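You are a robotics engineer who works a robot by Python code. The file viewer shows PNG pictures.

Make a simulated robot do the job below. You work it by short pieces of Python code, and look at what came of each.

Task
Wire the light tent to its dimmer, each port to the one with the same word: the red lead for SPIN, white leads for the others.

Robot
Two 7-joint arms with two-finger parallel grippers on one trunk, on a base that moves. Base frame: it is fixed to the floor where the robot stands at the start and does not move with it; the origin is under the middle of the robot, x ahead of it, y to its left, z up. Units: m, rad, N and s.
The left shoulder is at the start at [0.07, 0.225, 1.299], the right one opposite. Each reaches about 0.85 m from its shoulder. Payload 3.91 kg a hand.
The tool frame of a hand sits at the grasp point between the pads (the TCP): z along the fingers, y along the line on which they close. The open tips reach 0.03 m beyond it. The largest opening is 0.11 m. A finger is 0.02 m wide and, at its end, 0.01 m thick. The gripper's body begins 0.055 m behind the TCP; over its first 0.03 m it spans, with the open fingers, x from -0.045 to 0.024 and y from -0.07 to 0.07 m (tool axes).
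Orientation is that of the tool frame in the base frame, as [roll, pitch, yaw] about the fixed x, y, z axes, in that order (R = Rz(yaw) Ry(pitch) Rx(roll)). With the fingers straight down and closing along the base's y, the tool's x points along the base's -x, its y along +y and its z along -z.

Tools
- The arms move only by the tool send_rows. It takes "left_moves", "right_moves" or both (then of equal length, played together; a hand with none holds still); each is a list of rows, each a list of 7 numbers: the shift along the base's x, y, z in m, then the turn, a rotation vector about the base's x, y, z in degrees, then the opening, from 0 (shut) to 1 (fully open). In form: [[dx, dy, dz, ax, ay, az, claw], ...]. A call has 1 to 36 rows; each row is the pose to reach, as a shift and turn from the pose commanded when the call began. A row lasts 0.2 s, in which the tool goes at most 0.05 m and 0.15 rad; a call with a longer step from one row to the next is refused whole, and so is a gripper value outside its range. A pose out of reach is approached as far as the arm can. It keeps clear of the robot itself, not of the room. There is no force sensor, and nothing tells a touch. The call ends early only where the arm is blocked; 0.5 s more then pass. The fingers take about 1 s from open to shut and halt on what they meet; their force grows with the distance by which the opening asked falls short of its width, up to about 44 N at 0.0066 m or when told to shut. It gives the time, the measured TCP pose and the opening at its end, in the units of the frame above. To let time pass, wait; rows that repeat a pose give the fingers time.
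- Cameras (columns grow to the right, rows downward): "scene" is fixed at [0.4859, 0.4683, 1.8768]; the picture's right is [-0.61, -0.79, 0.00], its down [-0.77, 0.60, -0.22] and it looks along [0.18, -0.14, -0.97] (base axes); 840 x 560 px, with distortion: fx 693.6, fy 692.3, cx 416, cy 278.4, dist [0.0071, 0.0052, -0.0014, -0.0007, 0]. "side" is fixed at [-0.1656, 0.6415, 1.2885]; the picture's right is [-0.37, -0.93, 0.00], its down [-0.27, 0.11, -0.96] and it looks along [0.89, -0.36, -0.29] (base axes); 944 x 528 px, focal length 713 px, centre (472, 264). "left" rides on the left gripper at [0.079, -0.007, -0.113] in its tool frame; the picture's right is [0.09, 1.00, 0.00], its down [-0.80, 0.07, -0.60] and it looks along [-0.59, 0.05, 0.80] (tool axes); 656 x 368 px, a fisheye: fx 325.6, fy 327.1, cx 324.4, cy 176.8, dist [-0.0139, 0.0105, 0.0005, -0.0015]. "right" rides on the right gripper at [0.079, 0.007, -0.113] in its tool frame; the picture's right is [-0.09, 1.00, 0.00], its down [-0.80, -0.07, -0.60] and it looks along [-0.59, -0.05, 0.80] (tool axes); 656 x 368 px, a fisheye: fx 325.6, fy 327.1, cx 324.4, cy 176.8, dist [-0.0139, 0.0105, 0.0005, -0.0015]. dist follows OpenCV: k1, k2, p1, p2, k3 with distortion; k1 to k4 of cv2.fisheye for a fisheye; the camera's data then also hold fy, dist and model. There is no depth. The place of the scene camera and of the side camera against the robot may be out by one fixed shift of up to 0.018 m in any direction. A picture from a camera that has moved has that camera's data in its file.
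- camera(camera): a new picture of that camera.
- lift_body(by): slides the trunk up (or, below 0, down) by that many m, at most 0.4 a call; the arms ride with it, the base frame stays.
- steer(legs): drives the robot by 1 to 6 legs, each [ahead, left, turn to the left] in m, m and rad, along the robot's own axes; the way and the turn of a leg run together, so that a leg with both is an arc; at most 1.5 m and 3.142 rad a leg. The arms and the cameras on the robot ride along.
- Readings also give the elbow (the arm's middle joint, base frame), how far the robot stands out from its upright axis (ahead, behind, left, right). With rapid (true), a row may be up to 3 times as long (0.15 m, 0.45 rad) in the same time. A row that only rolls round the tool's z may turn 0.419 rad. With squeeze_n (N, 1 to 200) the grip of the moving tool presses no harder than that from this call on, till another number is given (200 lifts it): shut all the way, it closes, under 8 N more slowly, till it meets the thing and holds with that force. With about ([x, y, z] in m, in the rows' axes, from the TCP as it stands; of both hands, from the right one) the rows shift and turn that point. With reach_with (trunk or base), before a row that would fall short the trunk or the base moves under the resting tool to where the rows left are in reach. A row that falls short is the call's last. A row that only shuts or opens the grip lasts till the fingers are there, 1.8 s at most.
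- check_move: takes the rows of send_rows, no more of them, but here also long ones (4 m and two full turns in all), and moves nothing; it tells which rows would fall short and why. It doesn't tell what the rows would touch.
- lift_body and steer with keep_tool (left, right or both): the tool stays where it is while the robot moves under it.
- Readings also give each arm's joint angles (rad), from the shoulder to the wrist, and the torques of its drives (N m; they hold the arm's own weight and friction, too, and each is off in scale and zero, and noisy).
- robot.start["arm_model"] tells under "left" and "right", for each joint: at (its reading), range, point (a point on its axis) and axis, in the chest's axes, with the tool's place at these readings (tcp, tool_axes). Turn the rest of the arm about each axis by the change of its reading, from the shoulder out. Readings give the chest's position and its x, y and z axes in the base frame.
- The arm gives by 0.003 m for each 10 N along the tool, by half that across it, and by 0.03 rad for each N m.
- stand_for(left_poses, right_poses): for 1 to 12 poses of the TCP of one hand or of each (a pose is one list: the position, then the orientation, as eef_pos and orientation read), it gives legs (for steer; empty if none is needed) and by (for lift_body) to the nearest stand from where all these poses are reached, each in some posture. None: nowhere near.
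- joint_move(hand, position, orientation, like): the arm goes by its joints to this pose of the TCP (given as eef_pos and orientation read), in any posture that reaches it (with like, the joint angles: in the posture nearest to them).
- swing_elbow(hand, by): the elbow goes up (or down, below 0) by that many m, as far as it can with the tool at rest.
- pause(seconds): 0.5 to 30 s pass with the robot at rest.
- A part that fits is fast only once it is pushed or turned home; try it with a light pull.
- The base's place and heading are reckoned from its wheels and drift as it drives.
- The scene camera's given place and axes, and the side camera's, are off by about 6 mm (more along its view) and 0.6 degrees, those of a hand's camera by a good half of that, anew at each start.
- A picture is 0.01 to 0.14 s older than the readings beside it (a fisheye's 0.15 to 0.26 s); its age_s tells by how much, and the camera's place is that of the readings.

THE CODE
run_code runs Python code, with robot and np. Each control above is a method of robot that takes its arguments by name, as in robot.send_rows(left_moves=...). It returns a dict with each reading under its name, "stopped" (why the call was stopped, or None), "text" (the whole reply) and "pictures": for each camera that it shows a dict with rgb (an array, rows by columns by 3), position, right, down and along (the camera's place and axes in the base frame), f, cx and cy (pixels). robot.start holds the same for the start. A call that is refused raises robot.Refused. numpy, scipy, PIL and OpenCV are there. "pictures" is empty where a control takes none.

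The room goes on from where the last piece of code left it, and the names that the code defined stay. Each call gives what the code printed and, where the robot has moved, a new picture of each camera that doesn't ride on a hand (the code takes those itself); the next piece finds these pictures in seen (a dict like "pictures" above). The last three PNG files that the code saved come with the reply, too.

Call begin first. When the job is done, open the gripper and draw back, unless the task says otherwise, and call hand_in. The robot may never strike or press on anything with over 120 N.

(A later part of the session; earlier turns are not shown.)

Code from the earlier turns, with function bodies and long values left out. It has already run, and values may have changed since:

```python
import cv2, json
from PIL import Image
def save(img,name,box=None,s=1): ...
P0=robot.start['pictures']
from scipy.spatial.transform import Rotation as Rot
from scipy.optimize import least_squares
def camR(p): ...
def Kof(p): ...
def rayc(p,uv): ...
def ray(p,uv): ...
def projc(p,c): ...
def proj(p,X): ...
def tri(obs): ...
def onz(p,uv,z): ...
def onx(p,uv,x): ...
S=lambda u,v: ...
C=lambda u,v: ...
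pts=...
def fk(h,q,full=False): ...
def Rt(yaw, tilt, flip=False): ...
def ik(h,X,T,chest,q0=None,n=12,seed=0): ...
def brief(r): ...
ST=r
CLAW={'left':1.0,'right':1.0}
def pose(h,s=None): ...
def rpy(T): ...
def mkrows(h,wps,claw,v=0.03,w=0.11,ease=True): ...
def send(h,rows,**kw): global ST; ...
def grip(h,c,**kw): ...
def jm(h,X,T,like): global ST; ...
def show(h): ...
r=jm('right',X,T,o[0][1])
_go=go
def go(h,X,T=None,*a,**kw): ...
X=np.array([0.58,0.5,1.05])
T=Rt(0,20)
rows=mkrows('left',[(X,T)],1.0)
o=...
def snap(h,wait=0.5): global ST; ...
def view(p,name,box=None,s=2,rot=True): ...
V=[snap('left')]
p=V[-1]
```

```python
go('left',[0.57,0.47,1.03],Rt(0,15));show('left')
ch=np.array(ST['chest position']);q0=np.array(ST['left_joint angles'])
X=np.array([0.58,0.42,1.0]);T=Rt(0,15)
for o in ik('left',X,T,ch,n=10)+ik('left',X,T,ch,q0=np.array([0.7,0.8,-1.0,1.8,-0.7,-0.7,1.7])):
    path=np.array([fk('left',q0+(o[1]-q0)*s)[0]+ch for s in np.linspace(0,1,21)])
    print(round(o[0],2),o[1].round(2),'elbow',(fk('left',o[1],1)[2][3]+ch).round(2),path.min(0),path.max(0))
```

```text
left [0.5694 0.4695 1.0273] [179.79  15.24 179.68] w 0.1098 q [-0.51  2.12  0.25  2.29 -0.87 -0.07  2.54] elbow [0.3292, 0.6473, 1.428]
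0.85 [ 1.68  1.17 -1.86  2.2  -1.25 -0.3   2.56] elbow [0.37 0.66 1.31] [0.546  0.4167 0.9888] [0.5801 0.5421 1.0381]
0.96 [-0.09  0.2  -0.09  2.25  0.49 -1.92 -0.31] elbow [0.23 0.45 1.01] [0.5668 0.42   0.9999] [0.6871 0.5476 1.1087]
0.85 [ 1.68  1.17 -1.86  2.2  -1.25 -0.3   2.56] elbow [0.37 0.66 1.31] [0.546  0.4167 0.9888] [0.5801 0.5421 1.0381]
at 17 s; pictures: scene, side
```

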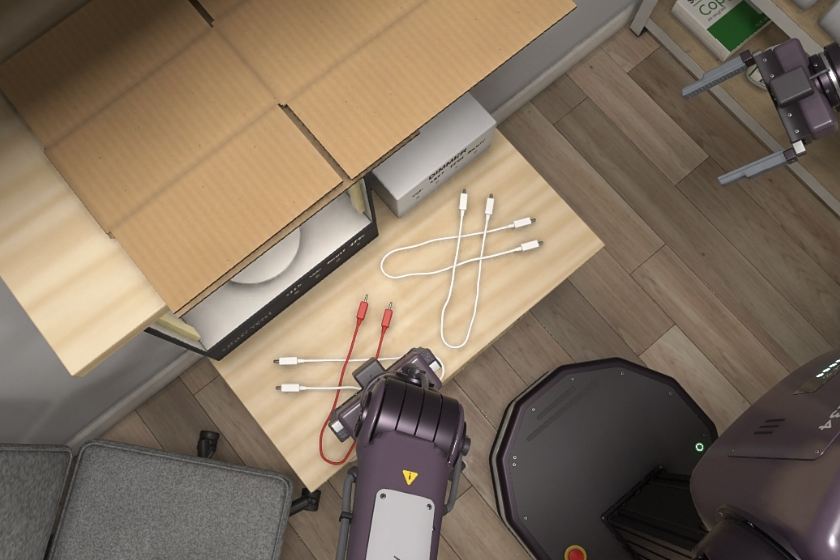

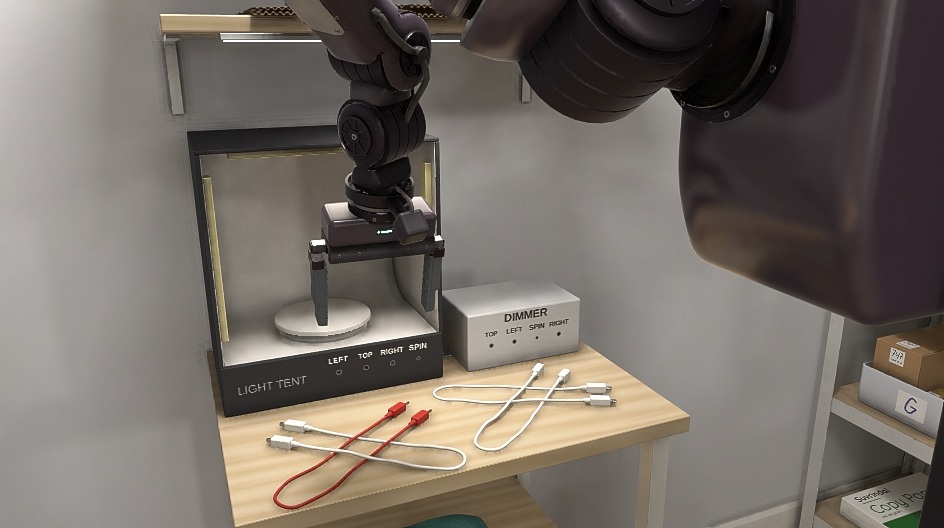

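```python
jm('left',X,T,[1.68,1.17,-1.86,2.2,-1.25,-0.3,2.56]);show('left')
for X,yaw,tilt in [([0.69,0.42,0.90],0,28),([0.70,0.33,0.90],15,28),([0.69,0.48,0.91],-20,22),([0.68,0.30,0.93],0,35),([0.70,0.18,0.90],0,28),([0.70,0.24,0.90],-25,25),([0.68,0.12,0.93],12,18)]:
    r=go('left',X,Rt(yaw,tilt));V.append(snap('left'));show('left')
    if r['stopped']:break
def mosaic(ps,name,cols=2,s=1,crop=(0,0,656,240)):
    ims=[p['rgb'][crop[1]:crop[3],crop[0]:crop[2]] for p in ps]
    while len(ims)%cols: ims.append(ims[0]*0)
    save(np.vstack([np.hstack(ims[i:i+cols]) for i in range(0,len(ims),cols)]),name,s=s)
mosaic(V,'a.png',s=1.2)
```

```text
left [0.5796 0.4199 0.999 ] [-179.74   15.01 -179.85] w 0.1098 q [ 1.56  1.19 -1.74  2.2  -1.28 -0.33  2.54] elbow [0.3633, 0.666, 1.2984]
left [0.6909 0.4219 0.9013] [179.68  28.02 179.74] w 0.1098 q [ 1.32  1.   -1.83  1.79 -0.72 -0.55  2.16] elbow [0.4066, 0.6369, 1.2591]
SHORT left [-0.0021 -0.0026 -0.0012] 0.005 
left [0.6984 0.3293 0.8979] [ 179.79   27.96 -165.13] w 0.1098 q [ 1.28  0.64 -1.74  1.66 -1.06 -0.72  2.74] elbow [0.4739, 0.5577, 1.2326]
left [0.6898 0.4786 0.9117] [-179.74   22.06  160.54] w 0.1098 q [ 1.43  1.13 -1.87  1.71 -0.76 -0.18  1.73] elbow [0.3769, 0.6593, 1.2748]
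SHORT left [ 0.0031 -0.0003  0.0009] 0.01 
left [0.6829 0.2998 0.9308] [179.85  34.78 179.51] w 0.1098 q [ 1.3   0.74 -1.76  1.87 -0.88 -0.82  2.45] elbow [0.4617, 0.5803, 1.2421]
left [0.6996 0.1774 0.9   ] [179.91  28.25 179.85] w 0.1098 q [ 1.24  0.29 -1.67  1.48 -1.09 -0.74  2.61] elbow [0.513, 0.461, 1.2052]
SHORT left [ 0.0005  0.003  -0.0006] 0.006 
left [0.7005 0.2429 0.8993] [-179.91   24.87  155.33] w 0.1098 q [ 1.33  0.58 -1.79  1.63 -0.83 -0.45  2.04] elbow [0.4895, 0.5419, 1.2417]
left [0.6789 0.1206 0.9298] [ 179.85   18.11 -168.22] w 0.1098 q [ 1.29  0.02 -1.59  1.24 -1.4  -0.57  2.96] elbow [0.5209, 0.3789, 1.2216]
at 38 s; pictures: scene, side, a.png
```

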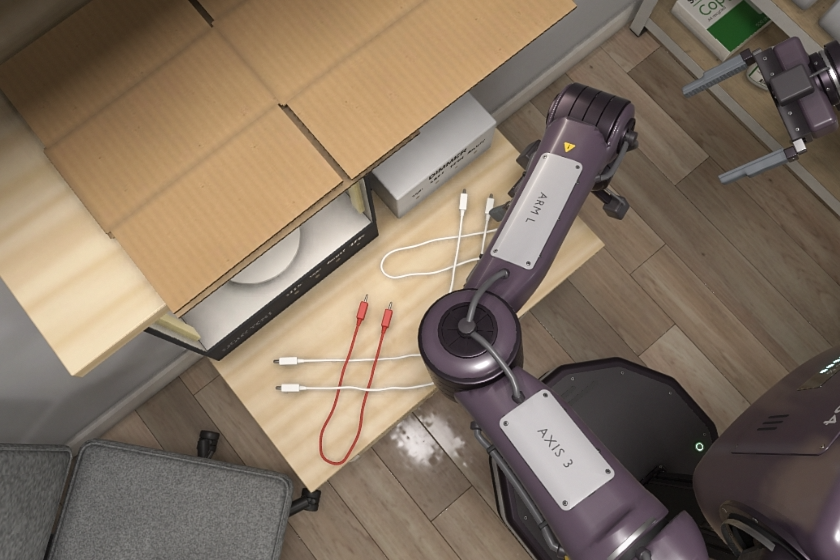

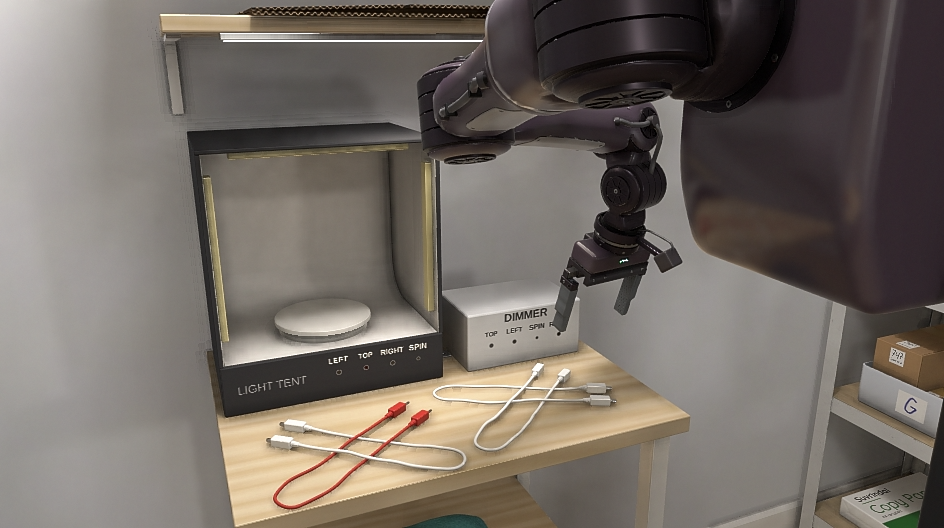

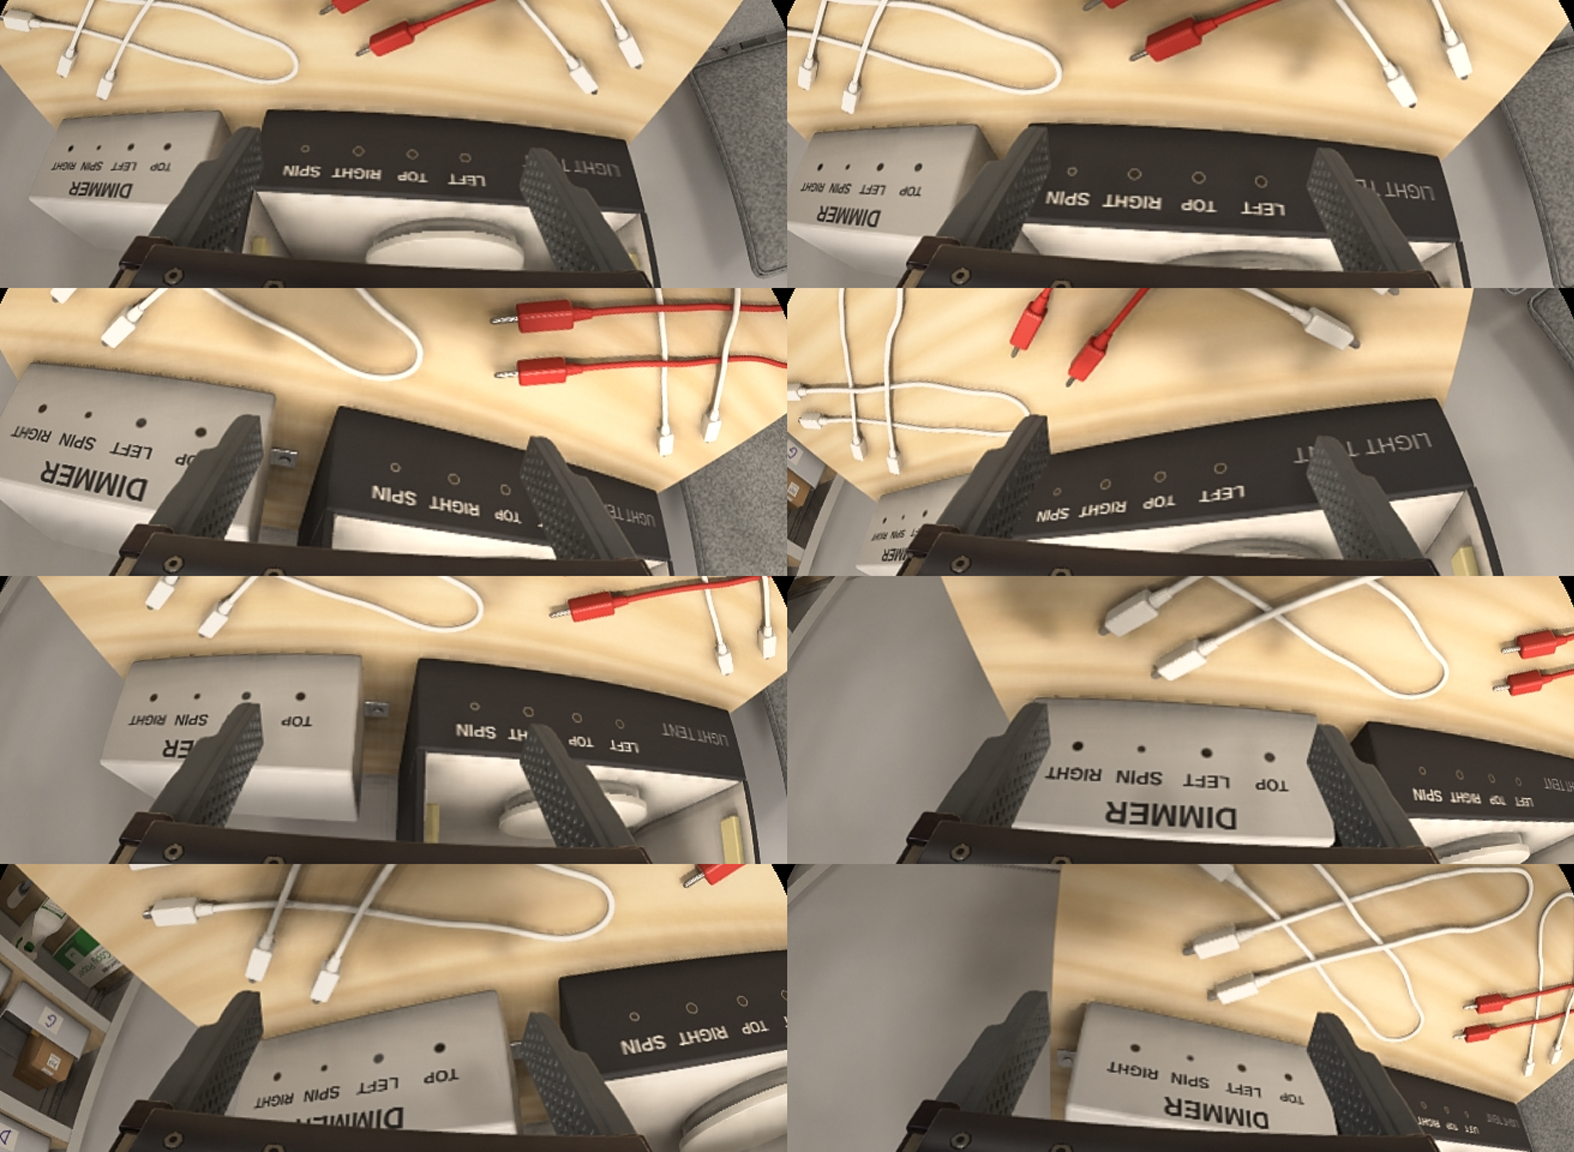

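```python
for p in V: print(p['T'].T@(p['position']-p['X']),(p['T'].T@camR(p))[:,2])
M=lambda i,u,v:((u+.5)/1.2-.5-656*(i%2),(v+.5)/1.2-.5-240*(i//2))
raw={0:dict(dRIGHT=(70,148),dSPIN=(98,147),dLEFT=(130,146),dTOP=(167,146),tSPIN=(305,148),tRIGHT=(358,151),tTOP=(412,154),tLEFT=(465,157)),
1:dict(dRIGHT=(820,167),dSPIN=(847,166),dLEFT=(880,166),dTOP=(918,167),tSPIN=(1072,171),tRIGHT=(1134,173),tTOP=(1198,177),tLEFT=(1261,181)),
2:dict(dRIGHT=(42,408),dSPIN=(88,414),dLEFT=(141,423),dTOP=(200,432),tSPIN=(395,467),tRIGHT=(453,479),tTOP=(505,490)),
3:dict(tSPIN=(1057,491),tRIGHT=(1105,484),tTOP=(1160,476),tLEFT=(1220,468)),
4:dict(dRIGHT=(153,697),dSPIN=(197,696),dLEFT=(246,695),dTOP=(300,696),tSPIN=(474,706),tRIGHT=(528,711),tTOP=(577,717),tLEFT=(620,723)),
5:dict(dRIGHT=(1077,746),dSPIN=(1141,748),dLEFT=(1206,752),dTOP=(1269,757),tSPIN=(1422,771),tRIGHT=(1459,774)),
6:dict(dRIGHT=(277,1077),dSPIN=(324,1068),dLEFT=(378,1058),dTOP=(439,1048),tSPIN=(634,1016),tRIGHT=(691,1008),tTOP=(741,1000)),
7:dict(dRIGHT=(1135,1048),dSPIN=(1190,1058),dLEFT=(1242,1068),dTOP=(1288,1077))}
def refine(p,uv,dark,rad=6):
    g=p['rgb'].astype(float).mean(2);uv=np.array(uv,float)
    for it in range(3):
        u,v=np.round(uv).astype(int);R=rad+2
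        w=g[v-R:v+R+1,u-R:u+R+1];yy,xx=np.mgrid[v-R:v+R+1,u-R:u+R+1];d=np.hypot(xx-uv[0],yy-uv[1])
        bg=np.median(w[d>rad]);s=(bg-w) if dark else (w-bg)
        s=np.clip(s,0,None)*(d<=rad);s=np.clip(s-0.15*s.max(),0,0.45*s.max())
        uv=np.array([(s*xx).sum(),(s*yy).sum()])/s.sum()
    return uv
OB=[]
for i,d in raw.items():
    for k,uv in d.items():
        u0=M(i,*uv);u=refine(V[i],u0,k[0]=='d');OB.append((i,k,u))
        if np.linalg.norm(u-u0)>1: print('moved',i,k,u-u0)
names=['tLEFT','tTOP','tRIGHT','tSPIN','dTOP','dLEFT','dSPIN','dRIGHT']
for k in names: print(k,*tri([(V[i],u) for i,kk,u in OB if kk==k]))
tiles=[]
for i,k,u in OB[:32]:
    a=np.round(u).astype(int);t=cv2.resize(V[i]['rgb'][a[1]-8:a[1]+9,a[0]-8:a[0]+9],None,fx=8,fy=8,interpolation=cv2.INTER_NEAREST).copy()
    c=((u-a+8.5)*8-.5).round().astype(int);cv2.drawMarker(t,tuple(map(int,c)),(0,255,0),cv2.MARKER_CROSS,10);tiles.append(t)
save(np.vstack([np.hstack(tiles[i:i+8]) for i in range(0,32,8)]),'a.png')
```

```text
[ 0.0785 -0.0078 -0.1119] [-0.5914  0.0525  0.8046]
[ 0.0791 -0.0064 -0.1127] [-0.5937  0.0526  0.803 ]
[ 0.0794 -0.0068 -0.1117] [-0.592   0.0515  0.8043]
[ 0.0786 -0.0047 -0.112 ] [-0.5926  0.0491  0.804 ]
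[ 0.08   -0.0075 -0.1121] [-0.5925  0.0522  0.8039]
[ 0.0784 -0.0068 -0.1129] [-0.5903  0.0538  0.8054]
[ 0.0812 -0.0077 -0.112 ] [-0.5917  0.0516  0.8044]
[ 0.0799 -0.0079 -0.1128] [-0.5915  0.0528  0.8046]
tLEFT [0.7783 0.4815 0.8365] [1.0, 1.1, 2.3, 2.3]
tTOP [0.7778 0.441  0.8372] [1.3, 1.5, 2.1, 2.7, 2.0, 2.7]
tRIGHT [0.7783 0.4008 0.8377] [0.9, 1.6, 2.8, 2.6, 2.1, 0.9, 2.7]
tSPIN [0.7792 0.3607 0.8378] [1.0, 1.6, 2.9, 2.5, 1.8, 0.8, 2.8]
dTOP [0.7812 0.24   0.8381] [0.7, 1.7, 2.4, 0.8, 0.9, 3.1, 1.2]
dLEFT [0.7825 0.1997 0.838 ] [0.6, 1.6, 2.4, 0.3, 0.9, 2.9, 1.4]
dSPIN [0.7838 0.1594 0.8378] [0.6, 1.5, 2.2, 0.5, 1.0, 2.7, 1.4]
dRIGHT [0.7851 0.119  0.8378] [0.6, 1.6, 2.0, 0.4, 1.0, 2.4, 1.5]
at 38 s; pictures: a.png
```

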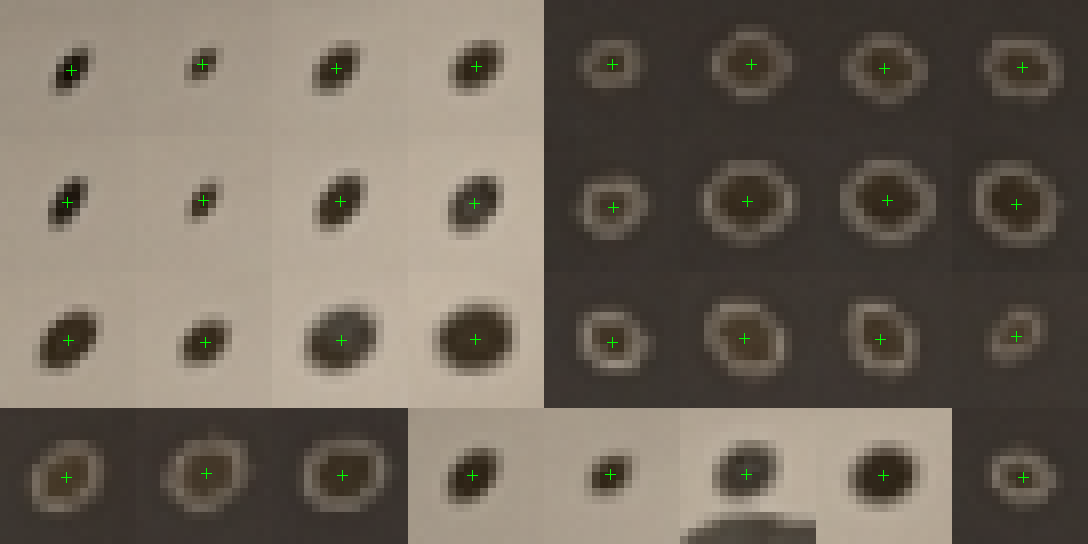

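```python
for X,yaw,tilt in [([0.68,0.17,0.93],-45,5),([0.66,0.24,0.92],-80,15),([0.66,0.22,0.95],-10,0),([0.68,0.42,0.90],-50,20),([0.67,0.42,0.94],-10,-5),([0.66,0.54,0.90],25,15),([0.67,0.40,0.89],-15,45),([0.68,0.22,0.90],-10,48)]:
    r=go('left',X,Rt(yaw,tilt));V.append(snap('left'));show('left')
    if r['stopped']:break
mosaic(V[8:],'a.png',s=1.2)
```

```text
left [0.6806 0.1691 0.9288] [179.79   4.7  135.22] w 0.1098 q [ 1.42  0.19 -1.72  1.29 -1.28 -0.12  1.88] elbow [0.5296, 0.4333, 1.2583]
left [0.6583 0.2398 0.9204] [-179.56   15.13  100.04] w 0.1098 q [ 1.44  0.56 -1.82  1.59 -1.01 -0.02  1.18] elbow [0.4955, 0.5376, 1.2665]
left [0.6595 0.2211 0.9516] [179.79   0.23 169.77] w 0.1098 q [ 1.55  0.3  -1.86  1.46 -1.28  0.01  2.56] elbow [0.5276, 0.4639, 1.2972]
left [0.6798 0.4188 0.9002] [-179.68   19.65  130.06] w 0.1098 q [ 1.52  0.96 -2.07  1.63 -0.7   0.01  1.36] elbow [0.415, 0.632, 1.297]
left [0.6712 0.4199 0.9409] [179.91  -4.81 170.  ] w 0.1098 q [ 1.58  0.7  -1.96  1.45 -1.26  0.09  2.15] elbow [0.4735, 0.575, 1.3089]
SHORT left [-0.0007  0.0015 -0.0027] 0.005 
left [0.6592 0.5415 0.8975] [ 179.79   15.13 -154.87] w 0.1098 q [ 1.48  1.1  -1.98  1.66 -0.93 -0.3   2.52] elbow [0.3856, 0.6521, 1.2921]
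left [0.671  0.4002 0.8914] [-179.79   44.81  165.18] w 0.1098 q [ 1.27  1.1  -2.11  1.89  0.04 -0.55  1.6 ] elbow [0.3751, 0.655, 1.2629]
left [0.6792 0.219  0.898 ] [179.91  48.19 169.77] w 0.1098 q [ 1.15  0.61 -1.93  1.8  -0.11 -1.    1.85] elbow [0.4653, 0.5485, 1.2008]
at 60 s; pictures: scene, side, a.png
```

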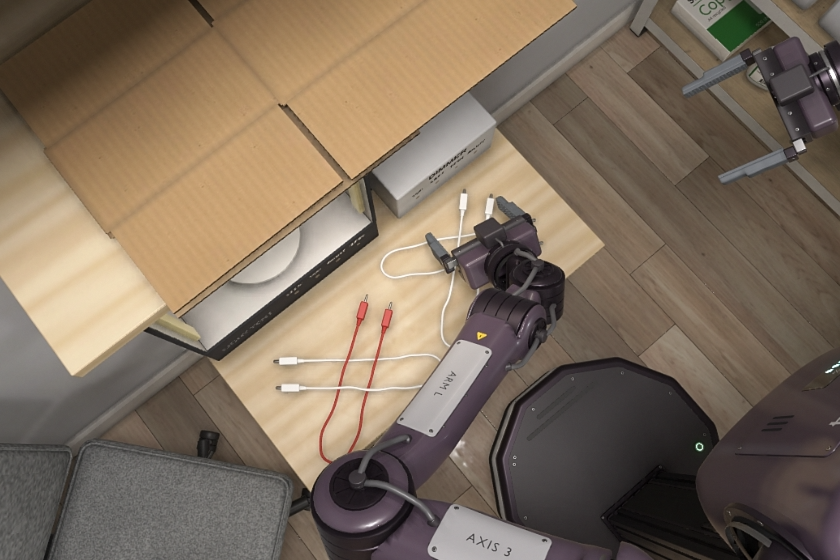

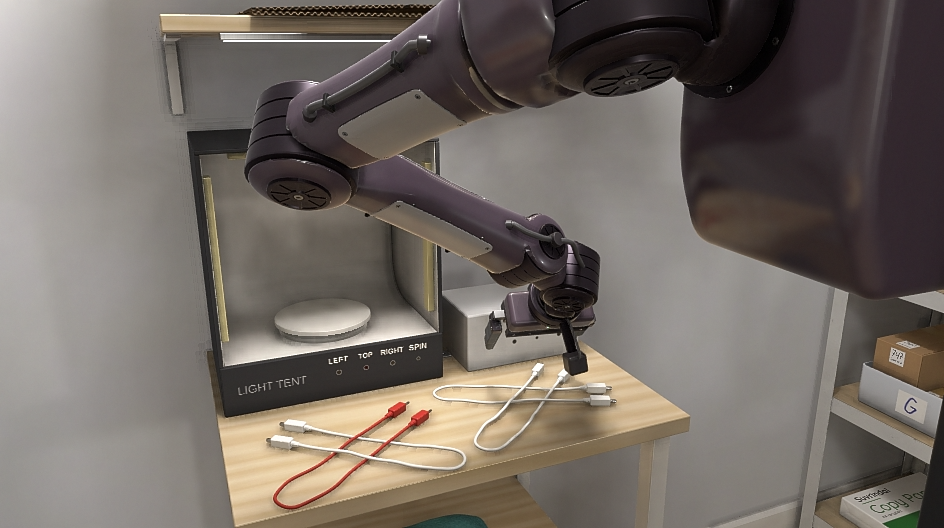

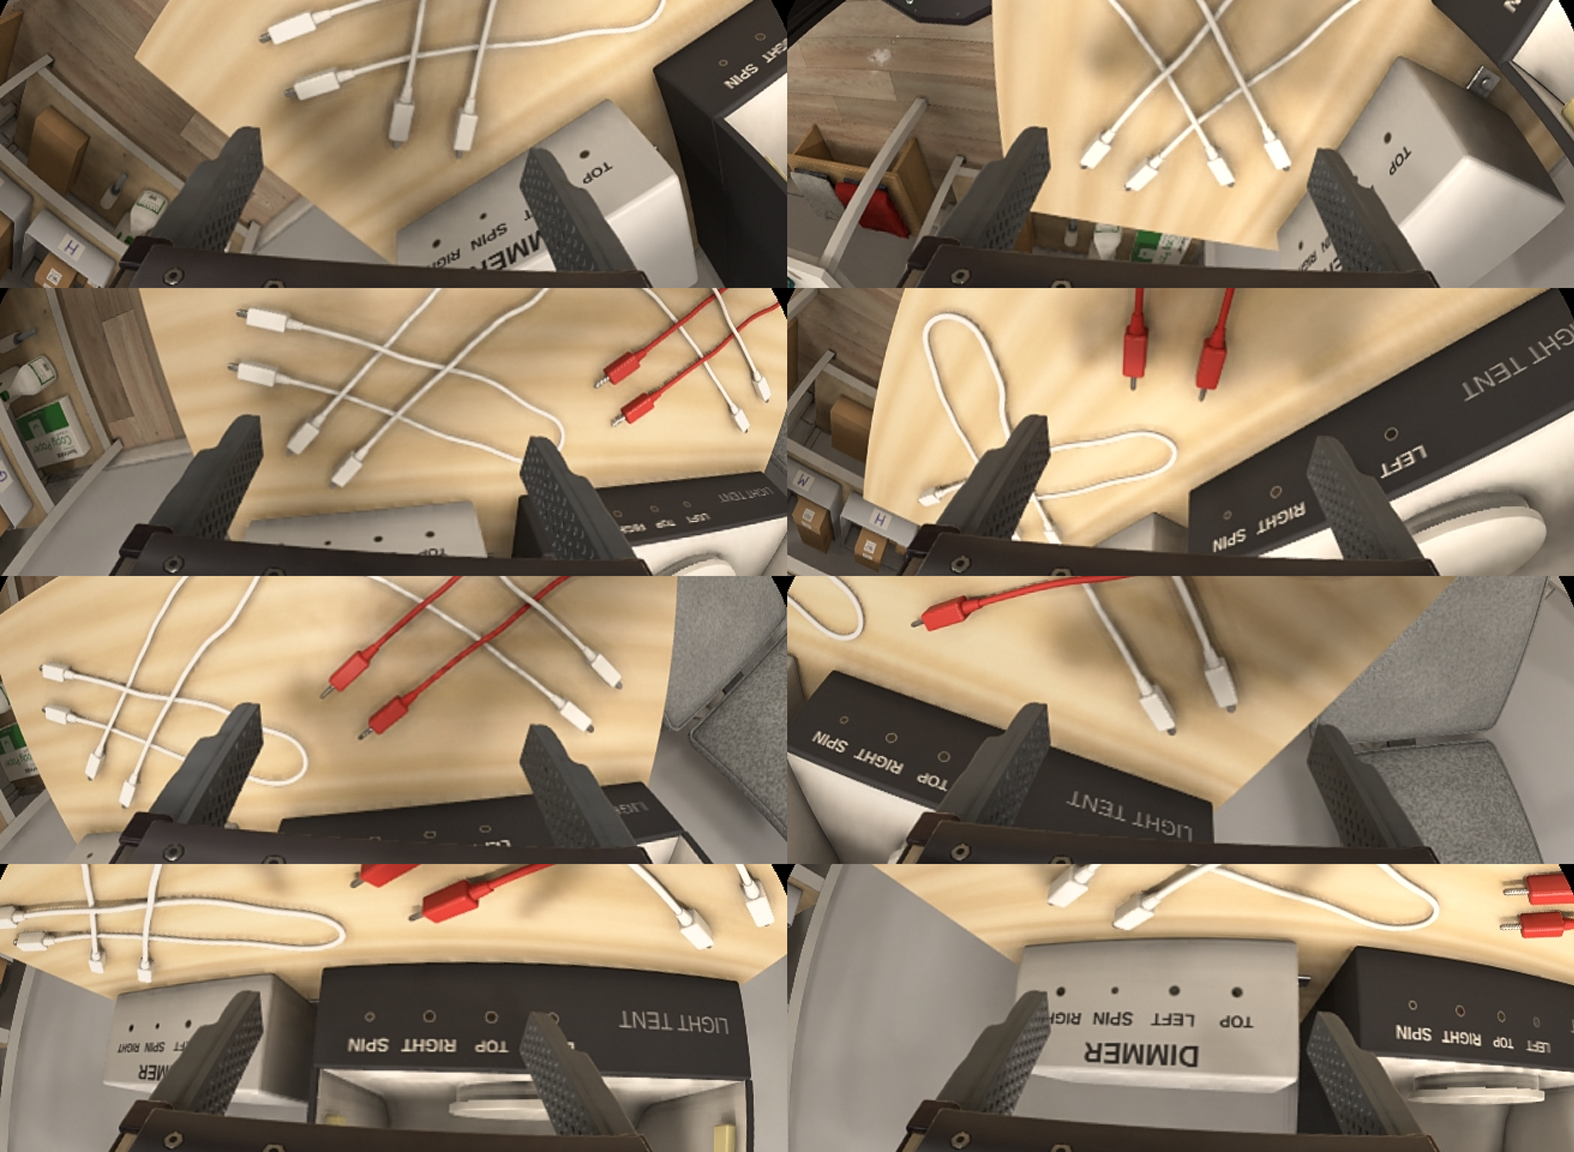

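```python
raw2={0:dict(dRIGHT=(436,243),dSPIN=(483,216),dTOP=(584,154),tSPIN=(723,62),tRIGHT=(760,37)),
1:dict(dTOP=(1387,138),dRIGHT=(1300,244)),
2:dict(dSPIN=(328,542),dLEFT=(378,538),dTOP=(430,534),tRIGHT=(618,513),tTOP=(654,508),tLEFT=(687,504)),
3:dict(tSPIN=(1227,515),tRIGHT=(1275,492),tLEFT=(1390,433)),
4:dict(tTOP=(430,834),tLEFT=(485,829)),
5:dict(tSPIN=(843,720),tRIGHT=(891,737),tTOP=(943,756)),
6:dict(dRIGHT=(131,1028),dSPIN=(157,1026),tSPIN=(370,1016),tRIGHT=(429,1016),tTOP=(491,1016)),
7:dict(dRIGHT=(1061,991),dSPIN=(1115,990),dLEFT=(1174,990),dTOP=(1237,992),tSPIN=(1413,1005),tRIGHT=(1460,1011),tTOP=(1501,1016))}
OB=[o for o in OB if o[0]<8]
for i,d in raw2.items():
    for k,uv in d.items():
        u0=M(i,*uv);u=refine(V[i+8],u0,k[0]=='d');OB.append((i+8,k,u))
        if np.linalg.norm(u-u0)>1: print('moved',i,k,u-u0)
def redc(p,X):
    uv=proj(p,X)
    if not(25<uv[0]<630 and 20<uv[1]<190): return None
    s=4;im=cv2.resize(p['rgb'],None,fx=s,fy=s,interpolation=cv2.INTER_CUBIC).astype(float)
    m=((im[...,0]-im[...,1])/(im[...,0]+10)>0.42).astype(np.uint8)
    d=np.linalg.norm(X-p['position']);k=int(0.0095/d*326*s)|1
    m=cv2.morphologyEx(m,cv2.MORPH_OPEN,cv2.getStructuringElement(cv2.MORPH_ELLIPSE,(k,k)))
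    n,l,st,c=cv2.connectedComponentsWithStats(m)
    if n<2:return None
    c=(c[1:]+.5)/s-.5;j=np.argmin(np.linalg.norm(c-uv,axis=1))
    return c[j] if np.linalg.norm(c[j]-uv)<12 else None
G={'r1':np.array([0.698,0.417,0.805]),'r2':np.array([0.665,0.394,0.805])}
for k in G:
    for i,p in enumerate(V):
        c=redc(p,G[k])
        if c is not None: OB.append((i,k,c))
    print(k,*tri([(V[i],u) for i,kk,u in OB if kk==k]))
keys=names+['r1','r2']
RC0=np.mean([p['T'].T@camR(p) for p in V],0);RC0=Rot.from_matrix(RC0).as_matrix()
tC0=np.mean([p['T'].T@(p['position']-p['X']) for p in V],0);print(tC0)
def toolpose(p,t0=None,R0=None):
    # mean of the two readings of the tool pose
    t0=tC0 if t0 is None else t0;R0=RC0 if R0 is None else R0
    T2=Rot.from_matrix(camR(p)@R0.T).as_matrix();X2=p['position']-T2@t0
    return (X2+p['X'])/2,Rot.from_matrix([T2,p['T']]).mean().as_matrix()
TP=[toolpose(p) for p in V]
def res(x):
    tc=tC0+x[:3];Rc=Rot.from_rotvec(x[3:6]).as_matrix()@RC0;P=x[6:6+3*len(keys)].reshape(-1,3);D=x[6+3*len(keys):].reshape(-1,6)
    out=[x[:3]/0.003,x[3:6]/0.005,(D/np.array([.0006]*3+[.002]*3)).ravel()]
    for i in range(len(V)):
        T=Rot.from_rotvec(D[i,3:]).as_matrix()@TP[i][1];c=TP[i][0]+D[i,:3]+T@tc;R=T@Rc
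        ob=[o for o in OB if o[0]==i]
        uv=projc(V[i],(P[[keys.index(o[1]) for o in ob]]-c)@R)
        out.append(((uv-np.array([o[2] for o in ob]))/np.array([[0.2 if o[1][0]!='r' else 0.5] for o in ob])).ravel())
    return np.concatenate(out)
x0=np.r_[np.zeros(6),np.concatenate([tri([(V[i],u) for i,kk,u in OB if kk==k])[0] for k in keys]),np.zeros(6*len(V))]
sol=least_squares(res,x0,x_scale=0.001,loss='soft_l1');x=sol.x
sd=np.sqrt(np.diag(np.linalg.inv(sol.jac.T@sol.jac)))
print('mount',x[:6],sd[:6],'rms',np.sqrt(np.mean(sol.fun**2)))
for j,k in enumerate(keys): print(k,x[6+3*j:9+3*j],sd[6+3*j:9+3*j])
D=x[6+3*len(keys):].reshape(-1,6);print(D.std(0));print(D*1000)
```

```text
moved 2 dSPIN [-1.4273  6.6011]
moved 2 tRIGHT [-1.7742  1.1576]
r1 [0.698  0.4187 0.8036] [1.3, 1.0, 2.6, 9.6, 2.8, 3.0, 2.3, 6.0, 1.8, 3.9, 1.0, 6.4]
r2 [0.6636 0.3974 0.8043] [4.7, 2.4, 2.6, 2.6, 1.1, 4.3, 1.7]
[ 0.0793 -0.007  -0.1123]
mount [-0.003  -0.001   0.0027  0.0012 -0.0082  0.0053] [0.0007 0.0006 0.0009 0.0015 0.0021 0.0016] rms 2.119820264915557
tLEFT [0.781  0.4784 0.8389] [0.0006 0.0006 0.001 ]
tTOP [0.7818 0.4381 0.8389] [0.0005 0.0006 0.001 ]
tRIGHT [0.7827 0.3981 0.8389] [0.0005 0.0006 0.001 ]
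tSPIN [0.7834 0.3581 0.839 ] [0.0005 0.0006 0.001 ]
dTOP [0.7856 0.2379 0.8392] [0.0005 0.0006 0.001 ]
dLEFT [0.7863 0.1979 0.8392] [0.0006 0.0006 0.001 ]
dSPIN [0.7872 0.1578 0.8391] [0.0006 0.0006 0.001 ]
dRIGHT [0.7879 0.1179 0.8393] [0.0007 0.0007 0.0011]
r1 [0.7018 0.4167 0.8053] [0.0005 0.0006 0.001 ]
r2 [0.6677 0.3942 0.8056] [0.0005 0.0006 0.001 ]
[0.0004 0.0003 0.0004 0.0007 0.0004 0.001 ]
[[-0.3826 -0.0459  0.0413  0.3941  0.2098 -0.2293]
 [-0.0103  0.0158 -0.4236  0.043   0.3018  0.9365]
 [ 0.2943  0.159   0.7609 -0.4894 -0.3048  0.6952]
 [-0.3637  0.2052 -0.2418  0.0171  0.8354  0.3623]
 [-0.4666 -0.2428  0.32    2.2135  0.0817 -1.6951]
 [-0.1827  0.1932 -0.5475 -0.229  -0.0174 -0.2735]
 [-0.0572 -0.4649  0.0933 -0.0307 -0.0462 -0.5909]
 [ 0.2514  0.5197  0.0421  0.0297 -0.4797 -0.1132]
 [-0.2572 -0.7801  0.2949 -0.1981 -0.0746 -1.6369]
 [ 0.1306  0.1937 -0.148  -0.4003  0.0779  1.7198]
 [ 0.0076 -0.088  -0.047   1.1829 -0.1566 -0.258 ]
 [ 0.6356  0.0576 -0.8106 -0.717   0.4898  1.9585]
 [-0.1236  0.2027 -0.2094  0.0166  0.3925  0.1193]
 [ 0.2536 -0.3641  0.4136 -0.044  -0.7232 -0.3461]
 [-0.2418  0.2969 -0.1124 -0.3887  0.2579 -0.501 ]
 [ 1.0795 -0.1309  0.5926  0.4558 -0.551  -0.4793]]
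at 60 s; pictures: none, as the robot has not moved
```

```python
OB=[o for o in OB if not(o[0]==10 and o[1] in('dSPIN','tRIGHT'))]
sol=least_squares(res,x,x_scale=0.001,loss='soft_l1');x=sol.x
print('mount',x[:6],'rms',np.sqrt(np.mean(sol.fun**2)))
PT={k:x[6+3*j:9+3*j].copy() for j,k in enumerate(keys)};print(PT)
MOUNT={'left':(tC0+x[:3],Rot.from_rotvec(x[3:6]).as_matrix()@RC0)};NOM={'left':(tC0,RC0)}
D=x[6+3*len(keys):].reshape(-1,6)
def withpose(p,X,T):
    q=dict(p);tc,Rc=MOUNT[p['hand']];R=T@Rc
    q.update(position=X+T@tc,right=R[:,0],down=R[:,1],along=R[:,2],Xf=X,Tf=T);return q
def fix(p): return withpose(p,*toolpose(p,*NOM[p['hand']]))
VF=[withpose(p,TP[i][0]+D[i,:3],Rot.from_rotvec(D[i,3:]).as_matrix()@TP[i][1]) for i,p in enumerate(V)]
def ortho(p,c,ex,ey,w,h,res=0.0001):
    # picture of the plane through c: right=ex, up=ey
    a,b=np.meshgrid((np.arange(int(w/res))-int(w/res)/2)*res,-(np.arange(int(h/res))-int(h/res)/2)*res)
    P=np.array(c)+a[...,None]*np.array(ex)+b[...,None]*np.array(ey)
    uv=proj(p,P.reshape(-1,3)).reshape(*a.shape,2).astype(np.float32)
    return cv2.remap(p['rgb'],uv[...,0],uv[...,1],cv2.INTER_CUBIC)
def grid(img,res,step=0.005):
    img=img.copy();h,w=img.shape[:2];o=img.copy();n=step/res
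    for i in range(-40,41):
        col=(0,0,255) if i==0 else (0,160,0)
        cv2.line(o,(int(round(w/2+i*n)),0),(int(round(w/2+i*n)),h),col,1);cv2.line(o,(0,int(round(h/2+i*n))),(w,int(round(h/2+i*n))),col,1)
    return cv2.addWeighted(o,0.35,img,0.65,0)
def dirs(yaw):
    a=np.radians(yaw);return np.array([np.cos(a),np.sin(a),0]),np.array([-np.sin(a),np.cos(a),0])
Z=np.array([0,0,1.])
# fingers: inner pad planes, tool x to the right, tool z up
p=VF[0];X,T=p['Xf'],p['Tf']
a=[grid(ortho(p,X+T@np.array([0,s*0.0549,0.015]),T[:,0],T[:,2],0.06,0.06),1e-4) for s in(-1,1)]
save(np.hstack(a),'a.png')
e,n=dirs(-53)
a=[grid(ortho(VF[2],PT['r1'],e,Z,0.07,0.03),1e-4),grid(ortho(VF[15],PT['r1'],e,Z,0.07,0.03),1e-4),grid(ortho(VF[12],PT['r1'],e,n,0.07,0.03),1e-4),grid(ortho(VF[11],PT['r1'],e,n,0.07,0.03),1e-4)]
save(np.vstack([np.hstack(a[:2]),np.hstack(a[2:])]),'b.png')
```

```text
mount [-0.003  -0.001   0.0027  0.0012 -0.0082  0.0055] rms 1.2578860768538473
{'tLEFT': array([0.7811, 0.4783, 0.8388]), 'tTOP': array([0.7818, 0.4381, 0.8389]), 'tRIGHT': array([0.7826, 0.398 , 0.8389]), 'tSPIN': array([0.7833, 0.3581, 0.839 ]), 'dTOP': array([0.7855, 0.2379, 0.8391]), 'dLEFT': array([0.7863, 0.1979, 0.8392]), 'dSPIN': array([0.7871, 0.1578, 0.8391]), 'dRIGHT': array([0.7878, 0.1179, 0.8393]), 'r1': array([0.7018, 0.4167, 0.8052]), 'r2': array([0.6676, 0.3942, 0.8055])}
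at 60 s; pictures: a.png, b.png
```

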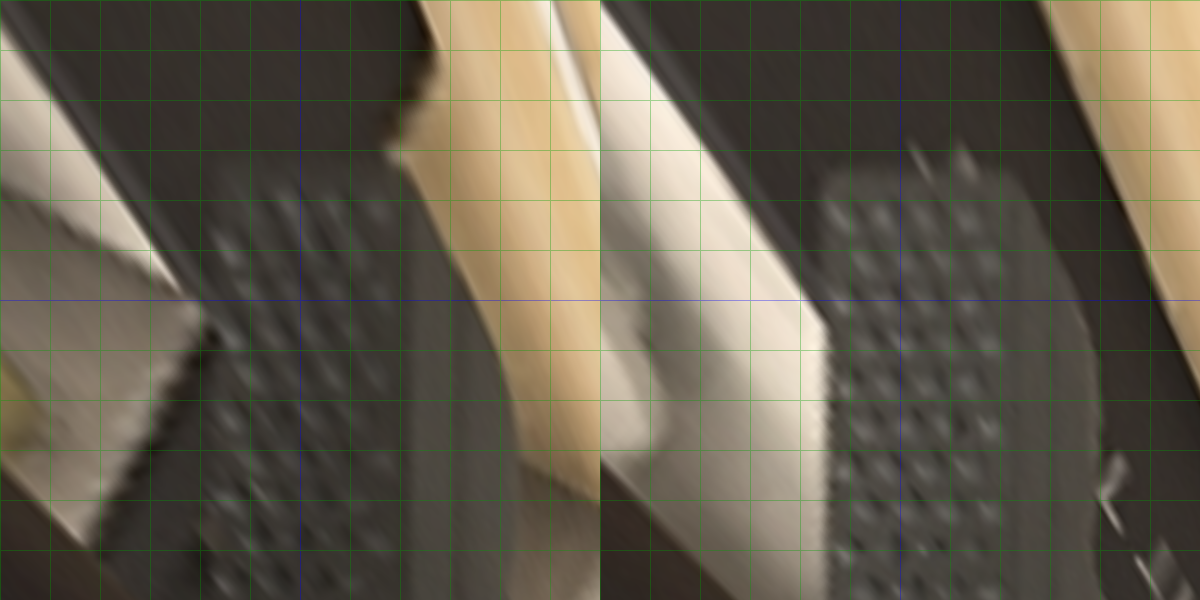

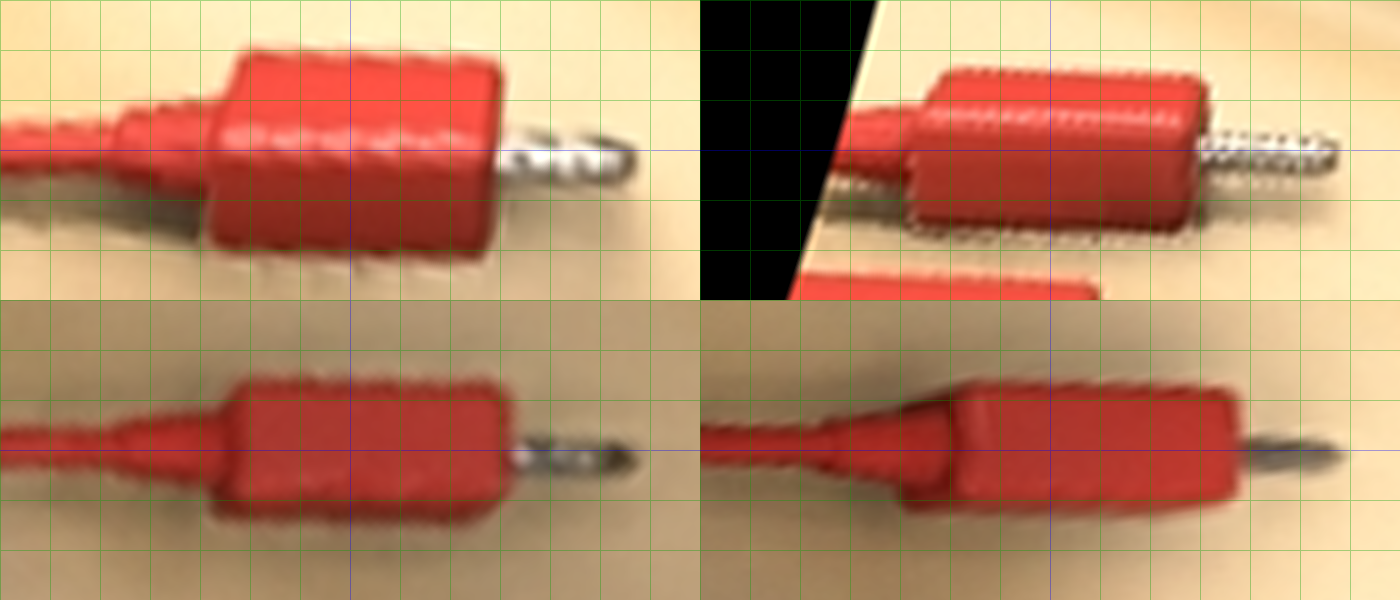

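```python
ZT=0.7992;ZP=0.8052
def fitcam(p,obs):
    def mk(x):
        R=Rot.from_rotvec(x[3:]).as_matrix()@camR(p);q=dict(p);q.update(position=p['position']+x[:3],right=R[:,0],down=R[:,1],along=R[:,2]);return q
    f=lambda x:np.r_[x[:3]/0.015,x[3:]/0.01,np.concatenate([(proj(mk(x),X)-uv)/0.4 for X,uv in obs])]
    s=least_squares(f,np.zeros(6),x_scale=0.01);print(s.x,np.abs(s.fun[6:]).max()*0.4);return mk(s.x)
FX={'side':fitcam(P0['side'],[(PT[k],pts[k][0]) for k in keys]),'scene':fitcam(P0['scene'],[(PT[k],pts[k][1]) for k in keys])}
def fixed(n,rgb=None):
    q=dict(FX[n]);q['rgb']=robot.camera(camera=n)['pictures'][n]['rgb'] if rgb is None else rgb;return q
def topmap(p,name='a.png',z=0.803):
    res=0.0005;c=np.array([0.67,0.34,z]);im=ortho(p,c,[0,-1,0],[1,0,0],0.70,0.36,res).copy();h,w=im.shape[:2]
    px=lambda X:(int(w/2-(X[1]-c[1])/res),int(h/2-(X[0]-c[0])/res))
    for y in np.arange(0,0.7,0.05): u=px([0,y])[0];cv2.line(im,(u,h-12),(u,h),(0,0,255),1);cv2.putText(im,'%.2f'%y,(u-15,h-15),0,0.45,(0,0,255),1)
    for xx in np.arange(0.5,0.85,0.05): v=px([xx,0])[1];cv2.line(im,(0,v),(12,v),(0,0,255),1);cv2.putText(im,'%.2f'%xx,(14,v+4),0,0.45,(0,0,255),1)
    for k in names: u=px(PT[k]);cv2.circle(im,u,3,(0,255,0),-1);cv2.putText(im,k,(u[0]-22,u[1]-45),0,0.45,(0,200,0),1)
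    save(im,name)
topmap(fixed('scene',P0['scene']['rgb']))
for k in ['a1','a2','b1','b2','c1','c2']: PT[k]=onz(FX['scene'],pts[k][1],ZP);print(k,PT[k])
for k in ['tabFR','tabFL','tentBL','tentBR','dimTL','dimTR']: print(k,*tri([(FX['side'],pts[k][0]),(FX['scene'],pts[k][1])]))
e,n=dirs(-44)
a=[grid(ortho(VF[5],PT['b1'],e,Z,0.07,0.03),1e-4),grid(ortho(VF[7],PT['b1'],e,Z,0.07,0.03),1e-4),grid(ortho(VF[8],PT['b1'],e,n,0.07,0.03),1e-4),grid(ortho(VF[10],PT['c1'],*dirs(-114),0.07,0.03),1e-4)]
save(np.vstack([np.hstack(a[:2]),np.hstack(a[2:])]),'b.png')
save(np.hstack([ortho(VF[i],[0.65,0.21,0.803],[0,-1,0],[1,0,0],0.12,0.12,0.0002) for i in (9,10)]),'c.png')
```

```text
[ 0.0025  0.0104 -0.0179  0.0015 -0.0122 -0.0025] 0.4900298280217612
[ 0.0069 -0.0024  0.0058  0.0056 -0.003  -0.0121] 0.7758071088013025
a1 [0.7107 0.5549 0.8052]
a2 [0.6756 0.5768 0.8052]
b1 [0.7426 0.1768 0.8052]
b2 [0.7091 0.1488 0.8052]
c1 [0.6543 0.125  0.8052]
c2 [0.6179 0.1406 0.8052]
tabFR [0.5448 0.0445 0.7965] [0.8, 0.7]
tabFL [0.5343 0.6454 0.7952] [1.8, 1.2]
tentBL [0.7799 0.6385 0.801 ] [0.8, 0.7]
tentBR [0.7852 0.3198 0.8011] [0.2, 0.2]
dimTL [0.786  0.2761 0.8919] [0.1, 0.2]
dimTR [0.7887 0.0796 0.8931] [0.2, 0.2]
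at 60 s; pictures: a.png, b.png, c.png
```

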